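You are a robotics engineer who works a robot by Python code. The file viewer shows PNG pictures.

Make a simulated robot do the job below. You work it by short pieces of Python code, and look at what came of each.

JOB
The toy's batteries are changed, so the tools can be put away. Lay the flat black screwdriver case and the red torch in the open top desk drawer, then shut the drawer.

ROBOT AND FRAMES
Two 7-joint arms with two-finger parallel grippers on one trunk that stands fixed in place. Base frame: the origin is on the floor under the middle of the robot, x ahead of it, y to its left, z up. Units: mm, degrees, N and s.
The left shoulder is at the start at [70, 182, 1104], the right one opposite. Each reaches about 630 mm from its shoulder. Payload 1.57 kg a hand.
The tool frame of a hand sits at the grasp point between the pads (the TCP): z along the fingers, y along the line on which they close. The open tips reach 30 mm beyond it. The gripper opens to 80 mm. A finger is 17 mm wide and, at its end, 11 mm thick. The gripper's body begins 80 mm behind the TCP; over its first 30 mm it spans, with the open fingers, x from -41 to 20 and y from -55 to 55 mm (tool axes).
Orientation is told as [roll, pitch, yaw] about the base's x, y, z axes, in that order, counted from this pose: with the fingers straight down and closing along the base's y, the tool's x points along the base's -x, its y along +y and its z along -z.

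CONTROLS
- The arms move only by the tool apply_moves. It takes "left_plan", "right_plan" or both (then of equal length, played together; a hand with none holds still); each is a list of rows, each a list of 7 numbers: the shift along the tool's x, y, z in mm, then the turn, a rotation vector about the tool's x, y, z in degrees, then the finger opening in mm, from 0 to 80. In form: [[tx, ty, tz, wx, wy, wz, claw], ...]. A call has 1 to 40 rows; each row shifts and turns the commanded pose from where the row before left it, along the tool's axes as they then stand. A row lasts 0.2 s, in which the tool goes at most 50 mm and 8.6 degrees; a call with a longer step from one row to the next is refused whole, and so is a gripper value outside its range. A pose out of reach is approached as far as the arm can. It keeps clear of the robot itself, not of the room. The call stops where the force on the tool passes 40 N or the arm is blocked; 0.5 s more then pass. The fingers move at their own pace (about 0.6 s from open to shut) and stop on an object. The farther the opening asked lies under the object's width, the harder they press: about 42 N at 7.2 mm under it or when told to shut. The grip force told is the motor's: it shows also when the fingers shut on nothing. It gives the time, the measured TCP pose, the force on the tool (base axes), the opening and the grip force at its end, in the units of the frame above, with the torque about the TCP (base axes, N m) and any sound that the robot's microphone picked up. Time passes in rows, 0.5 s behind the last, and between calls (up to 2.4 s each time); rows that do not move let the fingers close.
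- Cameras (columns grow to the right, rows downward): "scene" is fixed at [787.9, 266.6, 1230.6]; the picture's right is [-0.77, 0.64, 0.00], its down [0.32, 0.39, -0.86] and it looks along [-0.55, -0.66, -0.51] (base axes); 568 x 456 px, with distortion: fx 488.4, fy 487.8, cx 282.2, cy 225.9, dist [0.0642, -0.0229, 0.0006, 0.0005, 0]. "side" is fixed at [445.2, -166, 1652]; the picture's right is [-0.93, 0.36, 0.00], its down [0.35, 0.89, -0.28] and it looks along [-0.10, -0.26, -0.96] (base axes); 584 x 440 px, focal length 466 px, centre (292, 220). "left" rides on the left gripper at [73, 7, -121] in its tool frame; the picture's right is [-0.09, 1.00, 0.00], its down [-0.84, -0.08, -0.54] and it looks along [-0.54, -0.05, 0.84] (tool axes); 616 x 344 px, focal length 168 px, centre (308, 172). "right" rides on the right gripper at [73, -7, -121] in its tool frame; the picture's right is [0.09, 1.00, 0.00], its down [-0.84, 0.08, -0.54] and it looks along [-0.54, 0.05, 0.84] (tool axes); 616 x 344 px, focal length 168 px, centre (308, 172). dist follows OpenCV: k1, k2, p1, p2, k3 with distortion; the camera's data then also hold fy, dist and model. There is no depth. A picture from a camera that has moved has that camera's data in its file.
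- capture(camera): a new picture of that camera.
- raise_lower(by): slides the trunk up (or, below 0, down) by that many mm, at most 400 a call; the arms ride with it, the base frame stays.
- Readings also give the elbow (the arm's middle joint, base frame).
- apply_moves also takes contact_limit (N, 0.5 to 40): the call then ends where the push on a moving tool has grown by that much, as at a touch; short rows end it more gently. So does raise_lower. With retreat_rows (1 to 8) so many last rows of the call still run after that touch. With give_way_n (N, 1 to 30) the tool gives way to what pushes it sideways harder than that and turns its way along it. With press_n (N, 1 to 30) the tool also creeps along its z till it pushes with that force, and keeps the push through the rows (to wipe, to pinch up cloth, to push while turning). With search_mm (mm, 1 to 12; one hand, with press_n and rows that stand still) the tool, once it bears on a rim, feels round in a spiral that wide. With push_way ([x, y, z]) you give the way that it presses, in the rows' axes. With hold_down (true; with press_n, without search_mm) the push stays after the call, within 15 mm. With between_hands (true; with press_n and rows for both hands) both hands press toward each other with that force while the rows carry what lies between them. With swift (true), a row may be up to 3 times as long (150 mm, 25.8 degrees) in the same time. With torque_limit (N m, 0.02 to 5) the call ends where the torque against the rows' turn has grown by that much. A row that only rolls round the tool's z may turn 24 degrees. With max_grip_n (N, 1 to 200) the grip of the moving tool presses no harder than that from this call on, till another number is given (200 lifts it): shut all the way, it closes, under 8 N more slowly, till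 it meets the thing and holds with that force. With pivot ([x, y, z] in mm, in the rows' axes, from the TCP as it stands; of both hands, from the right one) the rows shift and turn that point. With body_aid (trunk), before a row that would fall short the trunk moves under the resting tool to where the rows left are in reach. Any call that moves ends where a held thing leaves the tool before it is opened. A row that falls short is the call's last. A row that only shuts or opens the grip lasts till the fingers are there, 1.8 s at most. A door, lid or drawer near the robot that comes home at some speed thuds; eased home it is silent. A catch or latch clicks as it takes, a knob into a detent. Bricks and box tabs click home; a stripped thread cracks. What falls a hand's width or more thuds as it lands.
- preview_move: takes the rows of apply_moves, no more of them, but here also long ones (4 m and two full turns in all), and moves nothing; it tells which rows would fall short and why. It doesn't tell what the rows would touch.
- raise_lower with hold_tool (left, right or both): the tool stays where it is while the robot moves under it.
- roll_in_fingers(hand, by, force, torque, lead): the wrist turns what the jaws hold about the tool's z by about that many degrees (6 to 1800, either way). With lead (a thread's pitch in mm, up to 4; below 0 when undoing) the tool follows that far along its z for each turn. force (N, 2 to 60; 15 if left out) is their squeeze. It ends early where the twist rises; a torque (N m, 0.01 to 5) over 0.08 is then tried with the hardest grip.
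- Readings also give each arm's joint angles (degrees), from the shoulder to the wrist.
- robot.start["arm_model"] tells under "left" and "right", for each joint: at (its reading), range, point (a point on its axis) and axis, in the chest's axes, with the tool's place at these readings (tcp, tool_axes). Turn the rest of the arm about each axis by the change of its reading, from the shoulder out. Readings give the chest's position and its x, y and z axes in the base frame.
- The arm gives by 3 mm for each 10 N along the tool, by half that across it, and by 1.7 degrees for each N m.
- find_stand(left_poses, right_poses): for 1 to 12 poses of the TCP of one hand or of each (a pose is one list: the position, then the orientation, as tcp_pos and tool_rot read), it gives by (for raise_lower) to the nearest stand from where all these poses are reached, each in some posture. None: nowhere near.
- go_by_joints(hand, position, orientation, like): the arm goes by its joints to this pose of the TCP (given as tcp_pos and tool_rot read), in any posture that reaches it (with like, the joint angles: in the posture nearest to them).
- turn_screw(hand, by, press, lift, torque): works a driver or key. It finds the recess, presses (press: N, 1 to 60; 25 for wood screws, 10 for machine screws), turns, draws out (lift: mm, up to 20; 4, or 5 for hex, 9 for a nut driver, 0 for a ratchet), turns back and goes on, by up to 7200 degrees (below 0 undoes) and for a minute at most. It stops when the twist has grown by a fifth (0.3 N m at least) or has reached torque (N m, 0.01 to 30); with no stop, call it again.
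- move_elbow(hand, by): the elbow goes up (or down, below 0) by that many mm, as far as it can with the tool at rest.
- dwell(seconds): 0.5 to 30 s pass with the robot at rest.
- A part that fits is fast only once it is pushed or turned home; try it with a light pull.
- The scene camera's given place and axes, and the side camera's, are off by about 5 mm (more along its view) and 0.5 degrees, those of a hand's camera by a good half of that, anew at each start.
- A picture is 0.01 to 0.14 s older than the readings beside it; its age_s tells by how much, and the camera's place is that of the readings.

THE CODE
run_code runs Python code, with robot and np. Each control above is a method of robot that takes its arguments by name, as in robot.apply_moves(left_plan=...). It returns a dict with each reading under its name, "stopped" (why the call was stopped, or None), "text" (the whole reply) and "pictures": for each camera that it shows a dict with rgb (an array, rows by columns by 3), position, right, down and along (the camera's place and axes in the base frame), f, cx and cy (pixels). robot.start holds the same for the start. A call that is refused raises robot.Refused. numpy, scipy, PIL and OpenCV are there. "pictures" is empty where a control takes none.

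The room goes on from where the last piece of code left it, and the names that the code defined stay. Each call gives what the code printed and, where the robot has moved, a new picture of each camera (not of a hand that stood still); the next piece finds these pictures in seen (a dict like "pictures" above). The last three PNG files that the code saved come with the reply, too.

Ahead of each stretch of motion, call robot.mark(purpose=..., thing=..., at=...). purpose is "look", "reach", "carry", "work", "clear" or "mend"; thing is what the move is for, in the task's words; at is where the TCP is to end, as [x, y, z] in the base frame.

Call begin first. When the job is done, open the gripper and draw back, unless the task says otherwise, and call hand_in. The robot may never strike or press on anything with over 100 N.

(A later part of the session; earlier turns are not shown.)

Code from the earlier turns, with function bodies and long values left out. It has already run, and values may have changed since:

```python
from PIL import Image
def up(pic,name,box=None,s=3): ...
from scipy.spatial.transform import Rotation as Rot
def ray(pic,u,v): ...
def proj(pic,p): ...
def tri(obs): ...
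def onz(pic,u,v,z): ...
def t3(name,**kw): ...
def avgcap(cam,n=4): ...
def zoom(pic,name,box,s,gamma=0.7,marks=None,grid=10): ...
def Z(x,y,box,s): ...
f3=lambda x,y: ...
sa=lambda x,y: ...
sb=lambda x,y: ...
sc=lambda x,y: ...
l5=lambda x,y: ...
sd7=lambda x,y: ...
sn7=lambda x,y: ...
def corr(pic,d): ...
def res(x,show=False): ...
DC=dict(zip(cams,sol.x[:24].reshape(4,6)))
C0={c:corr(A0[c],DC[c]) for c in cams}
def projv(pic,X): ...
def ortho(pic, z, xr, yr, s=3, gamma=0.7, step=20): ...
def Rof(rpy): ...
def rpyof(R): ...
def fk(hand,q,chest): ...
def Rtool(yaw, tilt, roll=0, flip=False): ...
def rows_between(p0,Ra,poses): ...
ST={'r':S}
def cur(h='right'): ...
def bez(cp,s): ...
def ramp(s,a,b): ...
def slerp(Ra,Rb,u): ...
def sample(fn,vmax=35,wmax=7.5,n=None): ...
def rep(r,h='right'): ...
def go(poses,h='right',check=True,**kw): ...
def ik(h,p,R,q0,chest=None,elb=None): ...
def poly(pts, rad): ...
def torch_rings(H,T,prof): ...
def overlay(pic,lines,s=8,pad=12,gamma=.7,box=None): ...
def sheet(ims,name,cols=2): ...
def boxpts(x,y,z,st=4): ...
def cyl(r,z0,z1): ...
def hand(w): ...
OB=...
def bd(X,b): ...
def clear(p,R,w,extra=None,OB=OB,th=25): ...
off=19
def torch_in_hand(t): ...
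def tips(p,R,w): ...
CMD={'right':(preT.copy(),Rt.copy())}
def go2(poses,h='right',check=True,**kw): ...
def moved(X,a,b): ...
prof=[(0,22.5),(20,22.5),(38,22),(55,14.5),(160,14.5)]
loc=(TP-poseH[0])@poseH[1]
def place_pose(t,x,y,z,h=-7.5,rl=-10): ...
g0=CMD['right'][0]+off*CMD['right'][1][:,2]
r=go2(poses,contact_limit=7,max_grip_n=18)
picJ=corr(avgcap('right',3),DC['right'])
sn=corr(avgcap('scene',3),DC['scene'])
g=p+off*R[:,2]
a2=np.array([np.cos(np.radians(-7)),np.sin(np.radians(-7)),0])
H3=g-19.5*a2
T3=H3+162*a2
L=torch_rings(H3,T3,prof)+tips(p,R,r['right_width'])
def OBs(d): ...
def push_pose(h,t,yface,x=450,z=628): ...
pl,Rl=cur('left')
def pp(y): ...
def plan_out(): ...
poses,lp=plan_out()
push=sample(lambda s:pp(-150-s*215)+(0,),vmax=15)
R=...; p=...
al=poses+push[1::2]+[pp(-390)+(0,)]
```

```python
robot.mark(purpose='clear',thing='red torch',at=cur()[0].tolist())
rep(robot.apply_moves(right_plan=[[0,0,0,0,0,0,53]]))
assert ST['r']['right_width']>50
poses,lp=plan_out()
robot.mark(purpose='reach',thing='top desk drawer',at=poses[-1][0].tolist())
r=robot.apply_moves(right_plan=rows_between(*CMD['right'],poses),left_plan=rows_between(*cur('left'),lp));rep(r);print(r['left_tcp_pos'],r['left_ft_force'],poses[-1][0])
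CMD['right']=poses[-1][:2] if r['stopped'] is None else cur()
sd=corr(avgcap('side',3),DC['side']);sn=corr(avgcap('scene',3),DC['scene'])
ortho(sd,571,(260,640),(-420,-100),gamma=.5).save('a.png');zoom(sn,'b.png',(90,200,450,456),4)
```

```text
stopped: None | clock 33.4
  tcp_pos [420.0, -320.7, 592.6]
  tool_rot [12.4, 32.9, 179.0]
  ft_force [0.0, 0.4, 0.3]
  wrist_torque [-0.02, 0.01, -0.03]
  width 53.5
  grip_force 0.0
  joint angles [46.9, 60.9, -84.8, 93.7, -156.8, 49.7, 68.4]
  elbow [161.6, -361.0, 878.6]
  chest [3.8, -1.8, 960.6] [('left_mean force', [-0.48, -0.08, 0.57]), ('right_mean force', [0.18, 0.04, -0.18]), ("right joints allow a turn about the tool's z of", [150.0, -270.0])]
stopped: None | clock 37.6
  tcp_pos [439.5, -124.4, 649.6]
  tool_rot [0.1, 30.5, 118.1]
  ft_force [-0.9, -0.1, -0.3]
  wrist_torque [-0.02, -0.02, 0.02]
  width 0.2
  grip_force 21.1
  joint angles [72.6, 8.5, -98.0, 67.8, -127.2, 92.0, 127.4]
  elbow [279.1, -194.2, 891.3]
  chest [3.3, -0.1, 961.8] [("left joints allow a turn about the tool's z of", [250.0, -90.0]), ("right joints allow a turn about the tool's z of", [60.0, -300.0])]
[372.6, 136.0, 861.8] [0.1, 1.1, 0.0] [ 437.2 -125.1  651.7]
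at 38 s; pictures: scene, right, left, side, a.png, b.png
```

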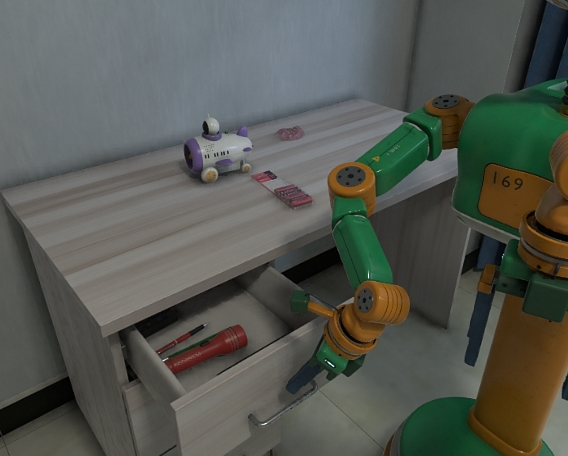

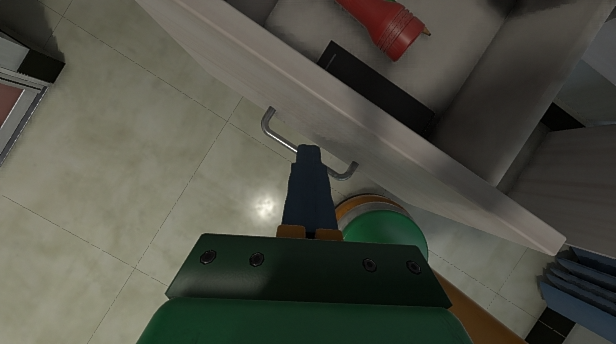

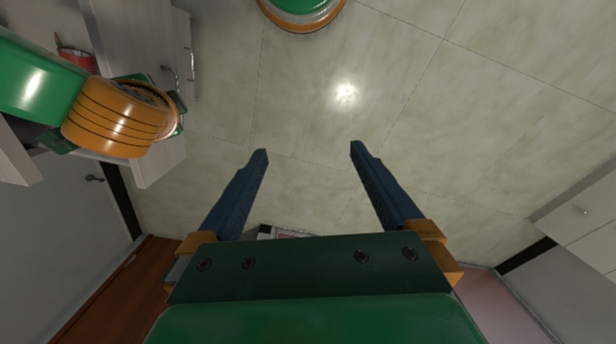

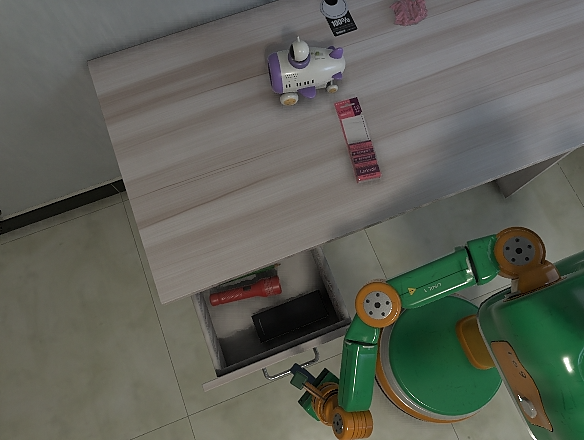

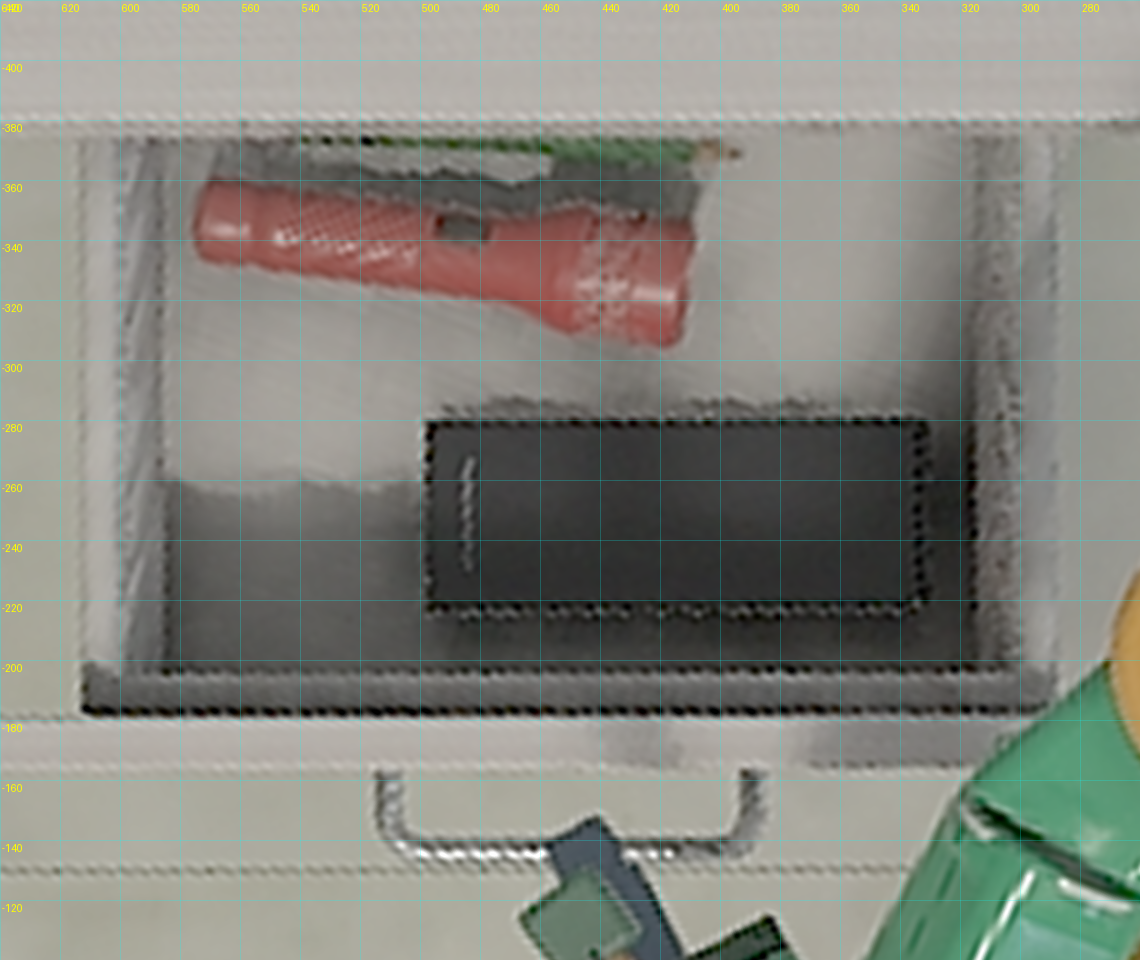

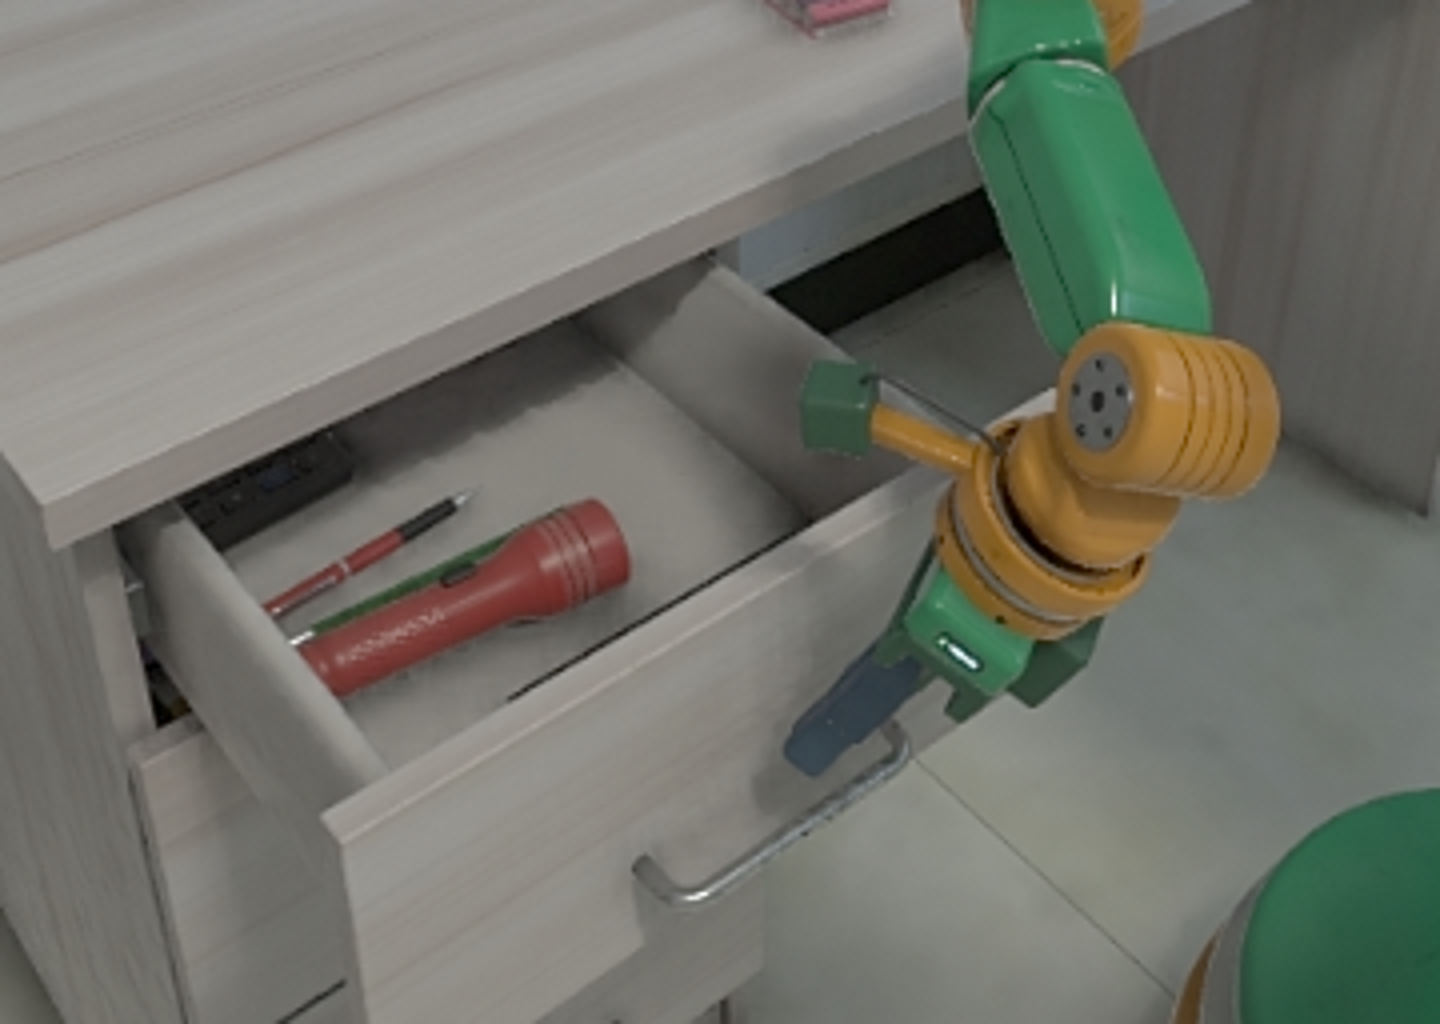

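```python
steps=[5,5,4,4,6,8,10,12,13,13,13,13,13,13,13,13,12,10,9,7,6,4]
ys=-150-np.cumsum(steps);print(ys[-1])
robot.mark(purpose='work',thing='top desk drawer',at=pp(-383)[0].tolist())
r=go2([pp(y)+(0,) for y in ys])
if r['stopped'] is None and np.linalg.norm(r['right_ft_force'])<20:
    r=go2([pp(y)+(0,) for y in np.arange(ys[-1]-3.5,-394,-3.5)],contact_limit=12)
    print(r['text'][-400:])
p,R=cur();print('tip y',(np.vstack([hand(0)[k] for k in ('tip1','tip-1')])@R.T+p)[:,1].min())
sn=corr(avgcap('scene',3),DC['scene']);zoom(sn,'a.png',(80,220,340,456),5)
zoom(avgcap('left',3),'b.png',(0,0,260,220),5)
```

```text
-356
preview: every row is in reach
stopped: None | clock 42.3
  tcp_pos [441.5, -327.4, 643.6]
  tool_rot [0.1, 44.8, 108.4]
  ft_force [2.4, 2.3, -1.6]
  wrist_torque [0.08, -0.04, 0.04]
  width 0.2
  grip_force 21.8
  joint angles [71.2, 34.9, -105.0, 73.7, -138.9, 85.4, 127.2]
  elbow [249.0, -289.9, 892.1]
  chest [3.5, 0.5, 961.2] [("right joints allow a turn about the tool's z of", [50.0, -310.0])]
  planned [ 440.  -326.7  645.2]
preview: every row is in reach
stopped: stopped in row 10 (right hand): the force on the tool changed by as much as was asked; the commanded pose now lies on the row's line, as far along as the tool got | clock 45.2
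  tcp_pos [441.2, -355.8, 643.6]
  tool_rot [0.0, 44.6, 107.9]
  ft_force [-0.5, 4.3, -1.0]
  wrist_torque [0.14, 0.05, -0.04]
  width 0.2
  grip_force 20.2
  joint angles [71.1, 39.0, -104.7, 72.2, -139.3, 81.1, 123.9]
  elbow [240.7, -303.3, 895.9]
  chest [2.5, 1.4, 960.2] [("right joints allow a turn about the tool's z of", [60.0, -310.0]), ('heard', 'thud'), ('stopped in row 10 (right hand)', "the force on the tool changed by as much as was asked; the commanded pose now lies on the row's line, as far along as the tool got")]
  planned [ 440.  -361.7  645.2]
ht joints allow a turn about the tool's z of: [60.0, -310.0]
trunk travel left (down, up): [-598.0, 342.0]
chest position: [2.5, 1.4, 960.2]
chest axes: [[1.0, -0.0003, -0.0027], [0.0003, 1.0, -0.0012], [0.0027, 0.0012, 1.0]]
heard: thud
stopped in row 10 (right hand): the force on the tool changed by as much as was asked; the commanded pose now lies on the row's line, as far along as the tool got
tip y -384.9851302793519
at 45 s; pictures: scene, right, side, a.png, b.png
```

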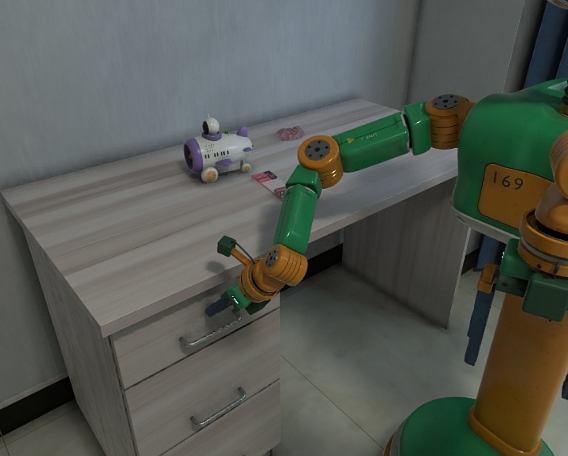

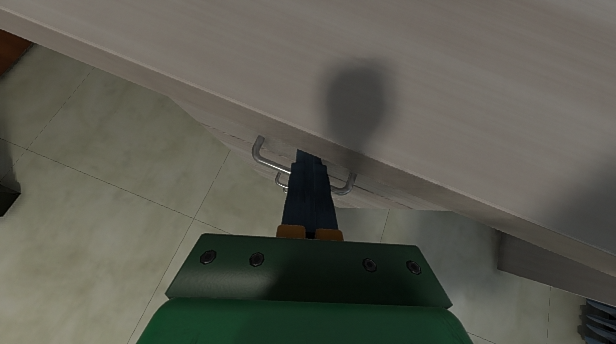

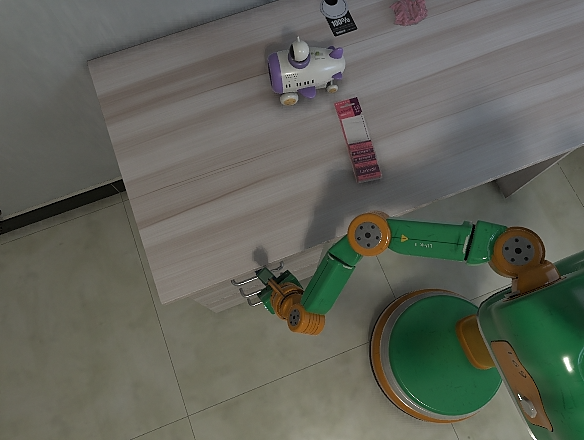

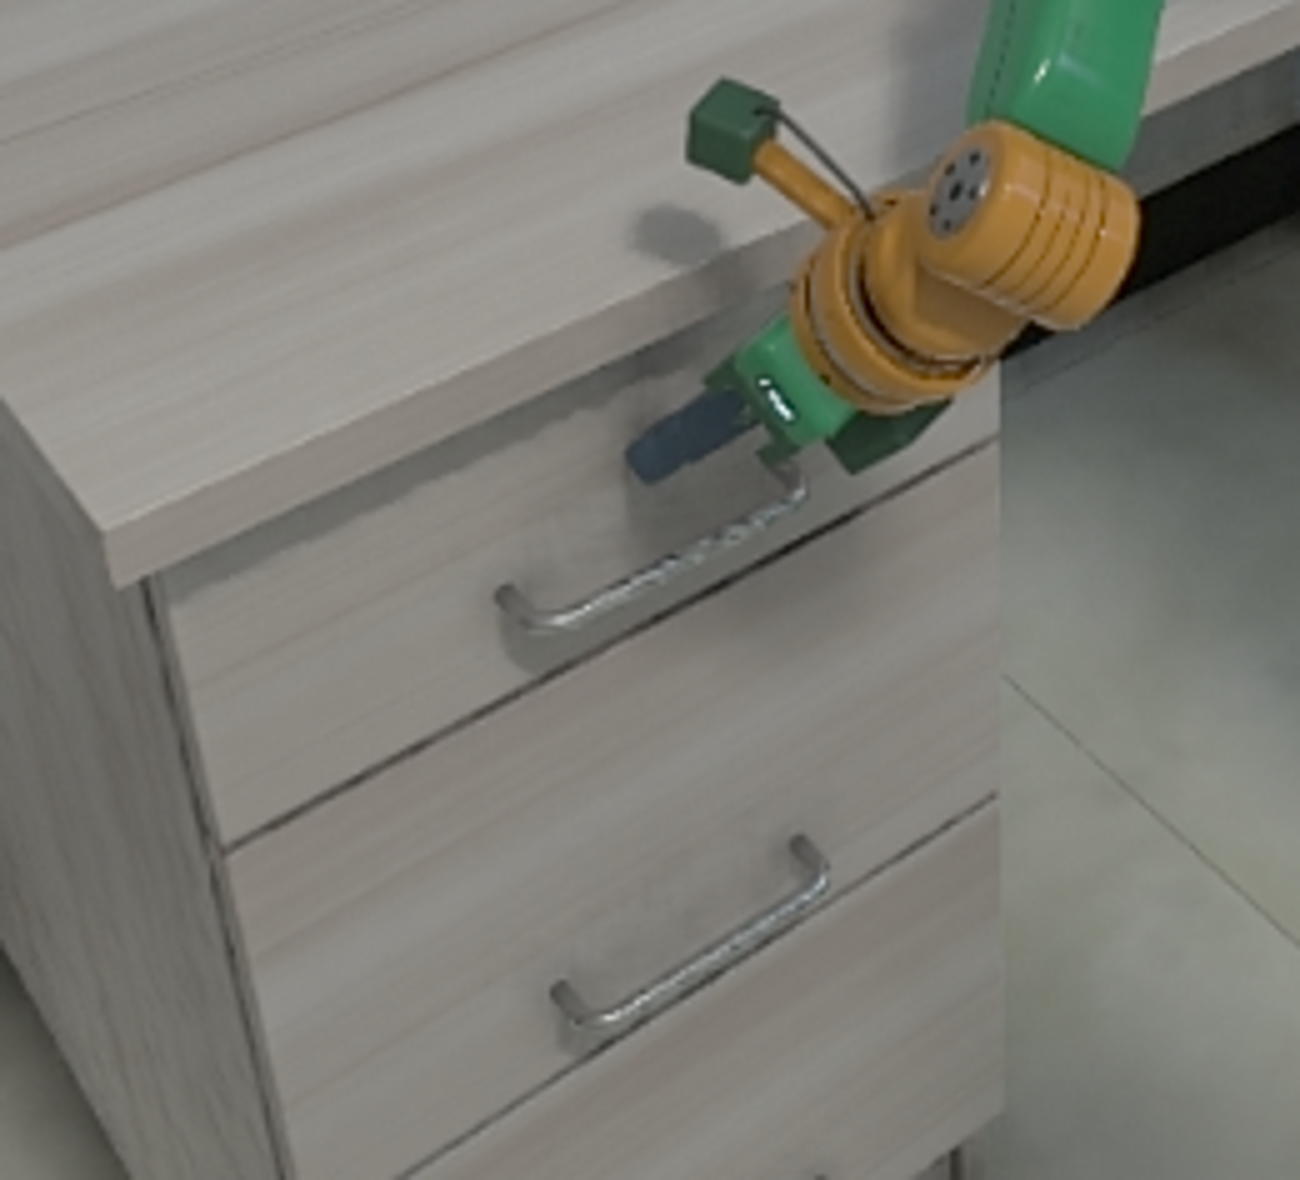

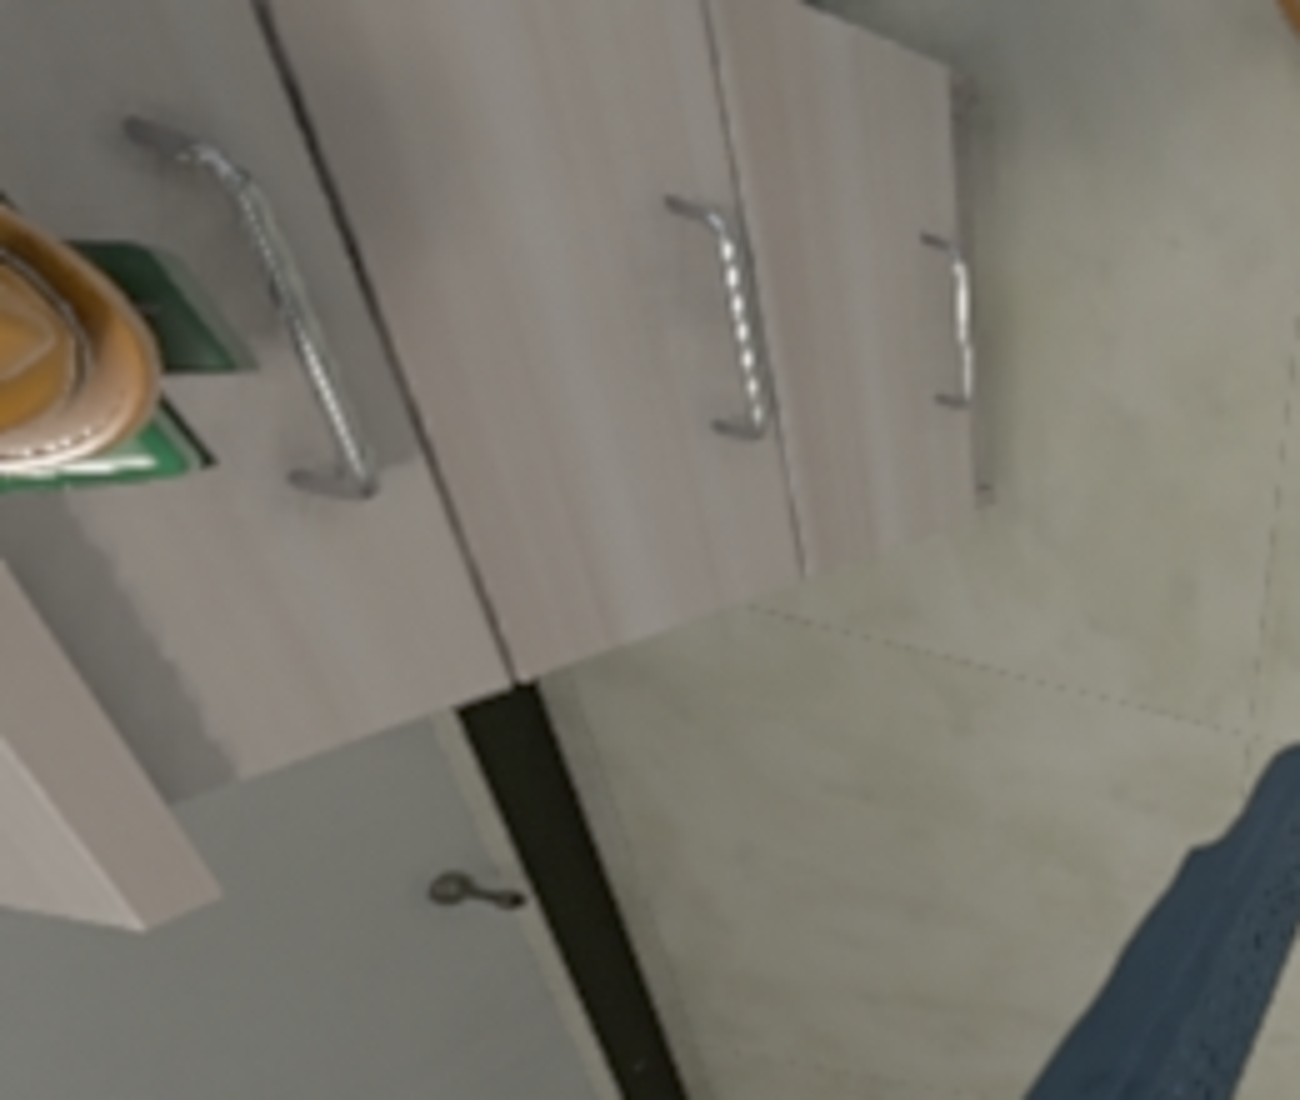

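```python
p0,Ra=CMD['right'];tg=np.array([415,-235,720.]);Re=Rtool(-60,25,0,True)
poses=sample(lambda s:(bez([p0,p0+[-8,65,15],tg],s),slerp(Ra,Re,ramp(s,.2,1)),0 if s<.25 else 80),vmax=28)
print([clear(p,R,w,OB=OBs(220),th=15) for p,R,w in poses])
robot.mark(purpose='clear',thing='top desk drawer',at=tg.tolist())
r=go2(poses,max_grip_n=200)
sn=corr(avgcap('scene',3),DC['scene']);sd=corr(avgcap('side',3),DC['side']);zoom(sn,'a.png',(80,220,340,456),5)
Image.fromarray(np.abs(sd['rgbf']-C0['side']['rgbf']).clip(0,85).astype(np.uint8)*3).resize((1168,880)).save('b.png')
```

```text
[{'panel': (6.9, 'tip1')}, {}, {}, {}, {}, {}, {}, {}]
preview: every row is in reach
stopped: None | clock 47.3
  tcp_pos [415.7, -236.0, 721.9]
  tool_rot [0.1, 25.4, 120.1]
  ft_force [0.4, -0.6, -0.7]
  wrist_torque [-0.01, 0.01, -0.05]
  width 80.2
  grip_force 0.1
  joint angles [82.3, 43.1, -92.0, 100.4, -119.5, 95.9, 117.8]
  elbow [243.2, -314.6, 935.7]
  chest [2.6, -0.1, 961.9] [("right joints allow a turn about the tool's z of", [60.0, -300.0])]
  planned [ 415. -235.  720.]
at 47 s; pictures: scene, right, side, a.png, b.png
```

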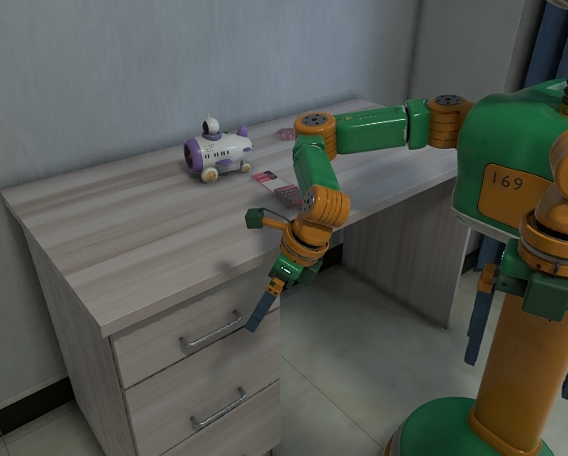

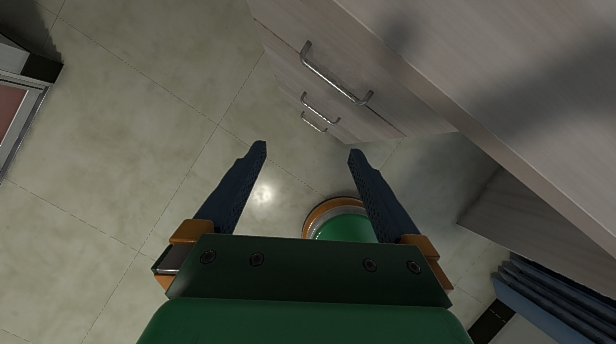

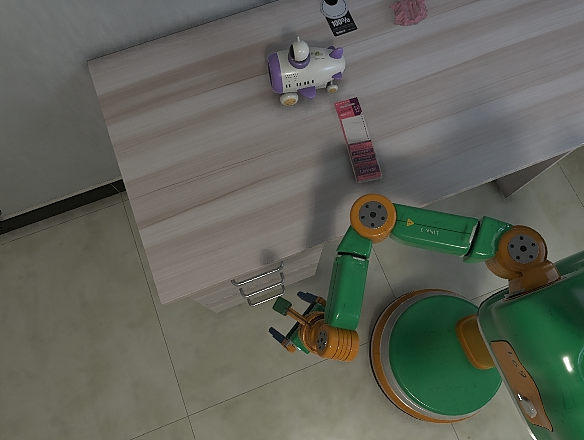

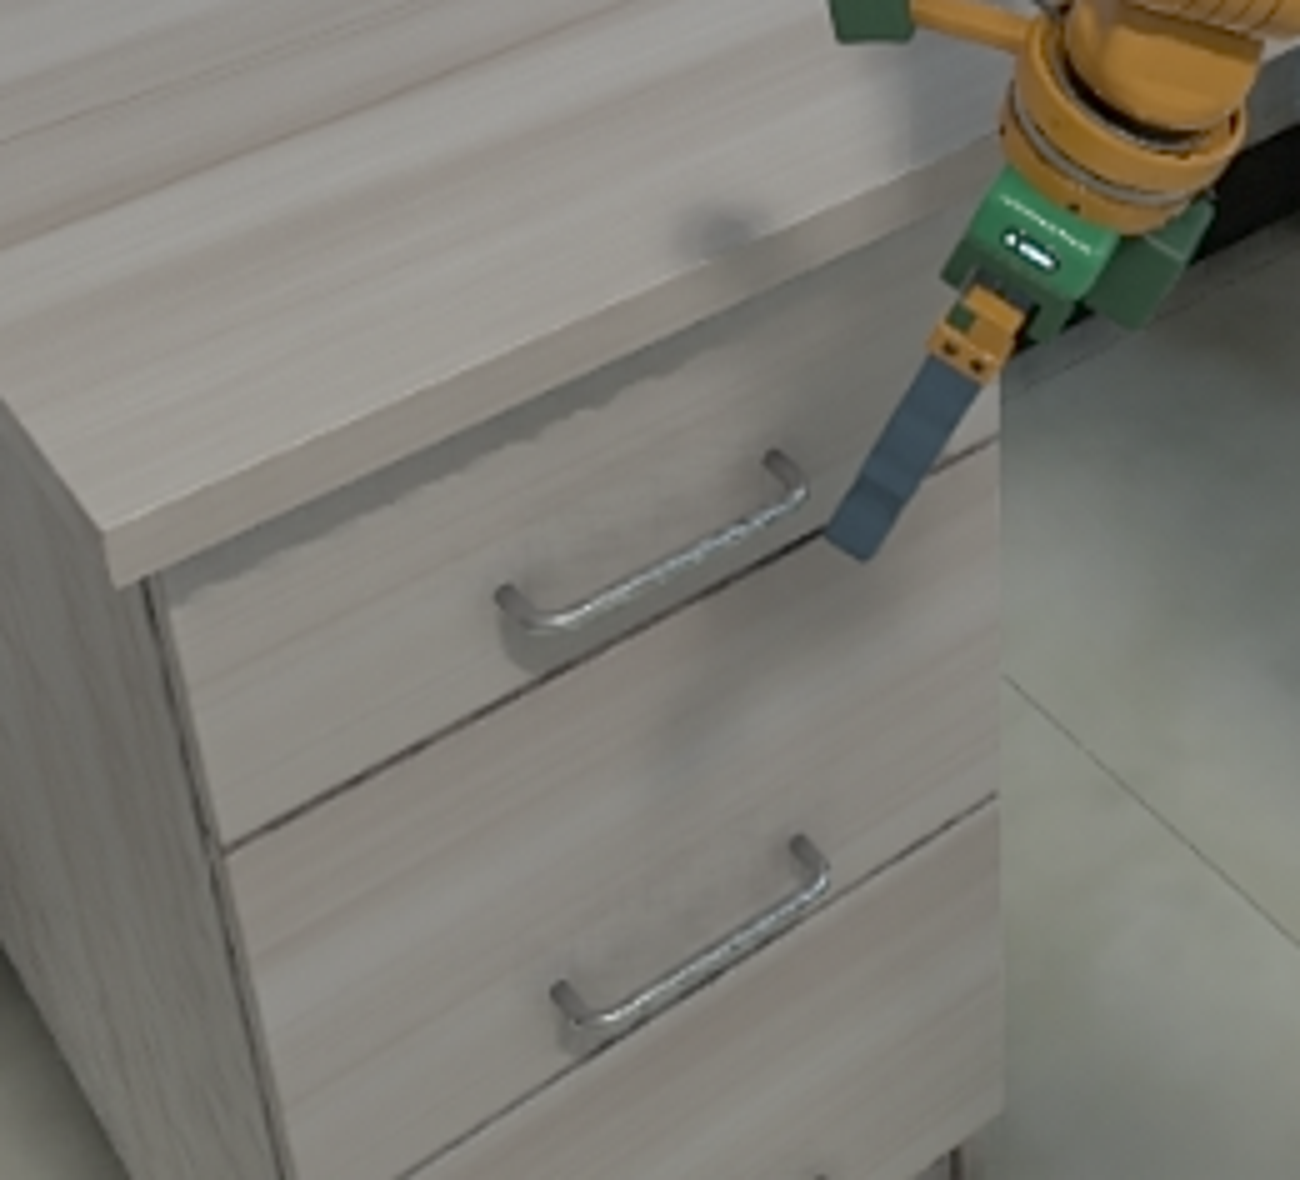

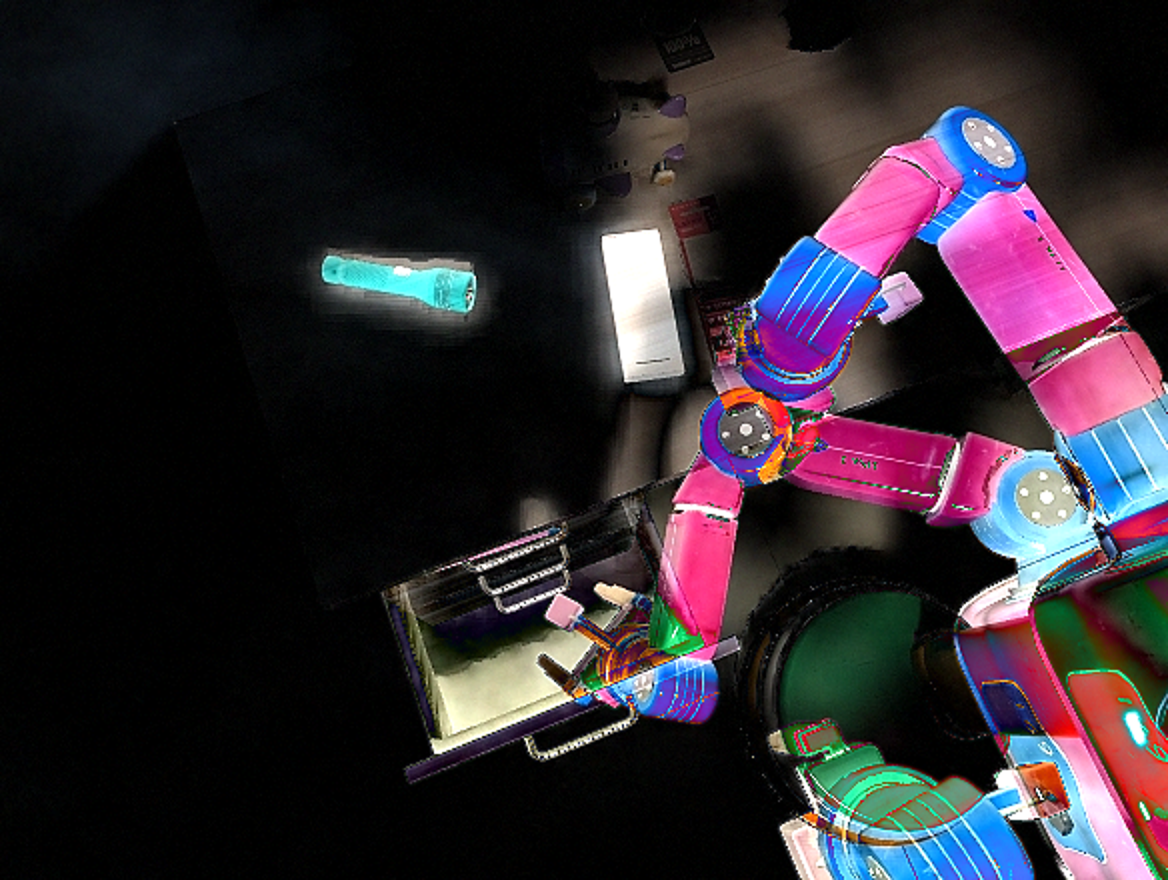

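Request:
hand_in()

```text
Handed in.
```

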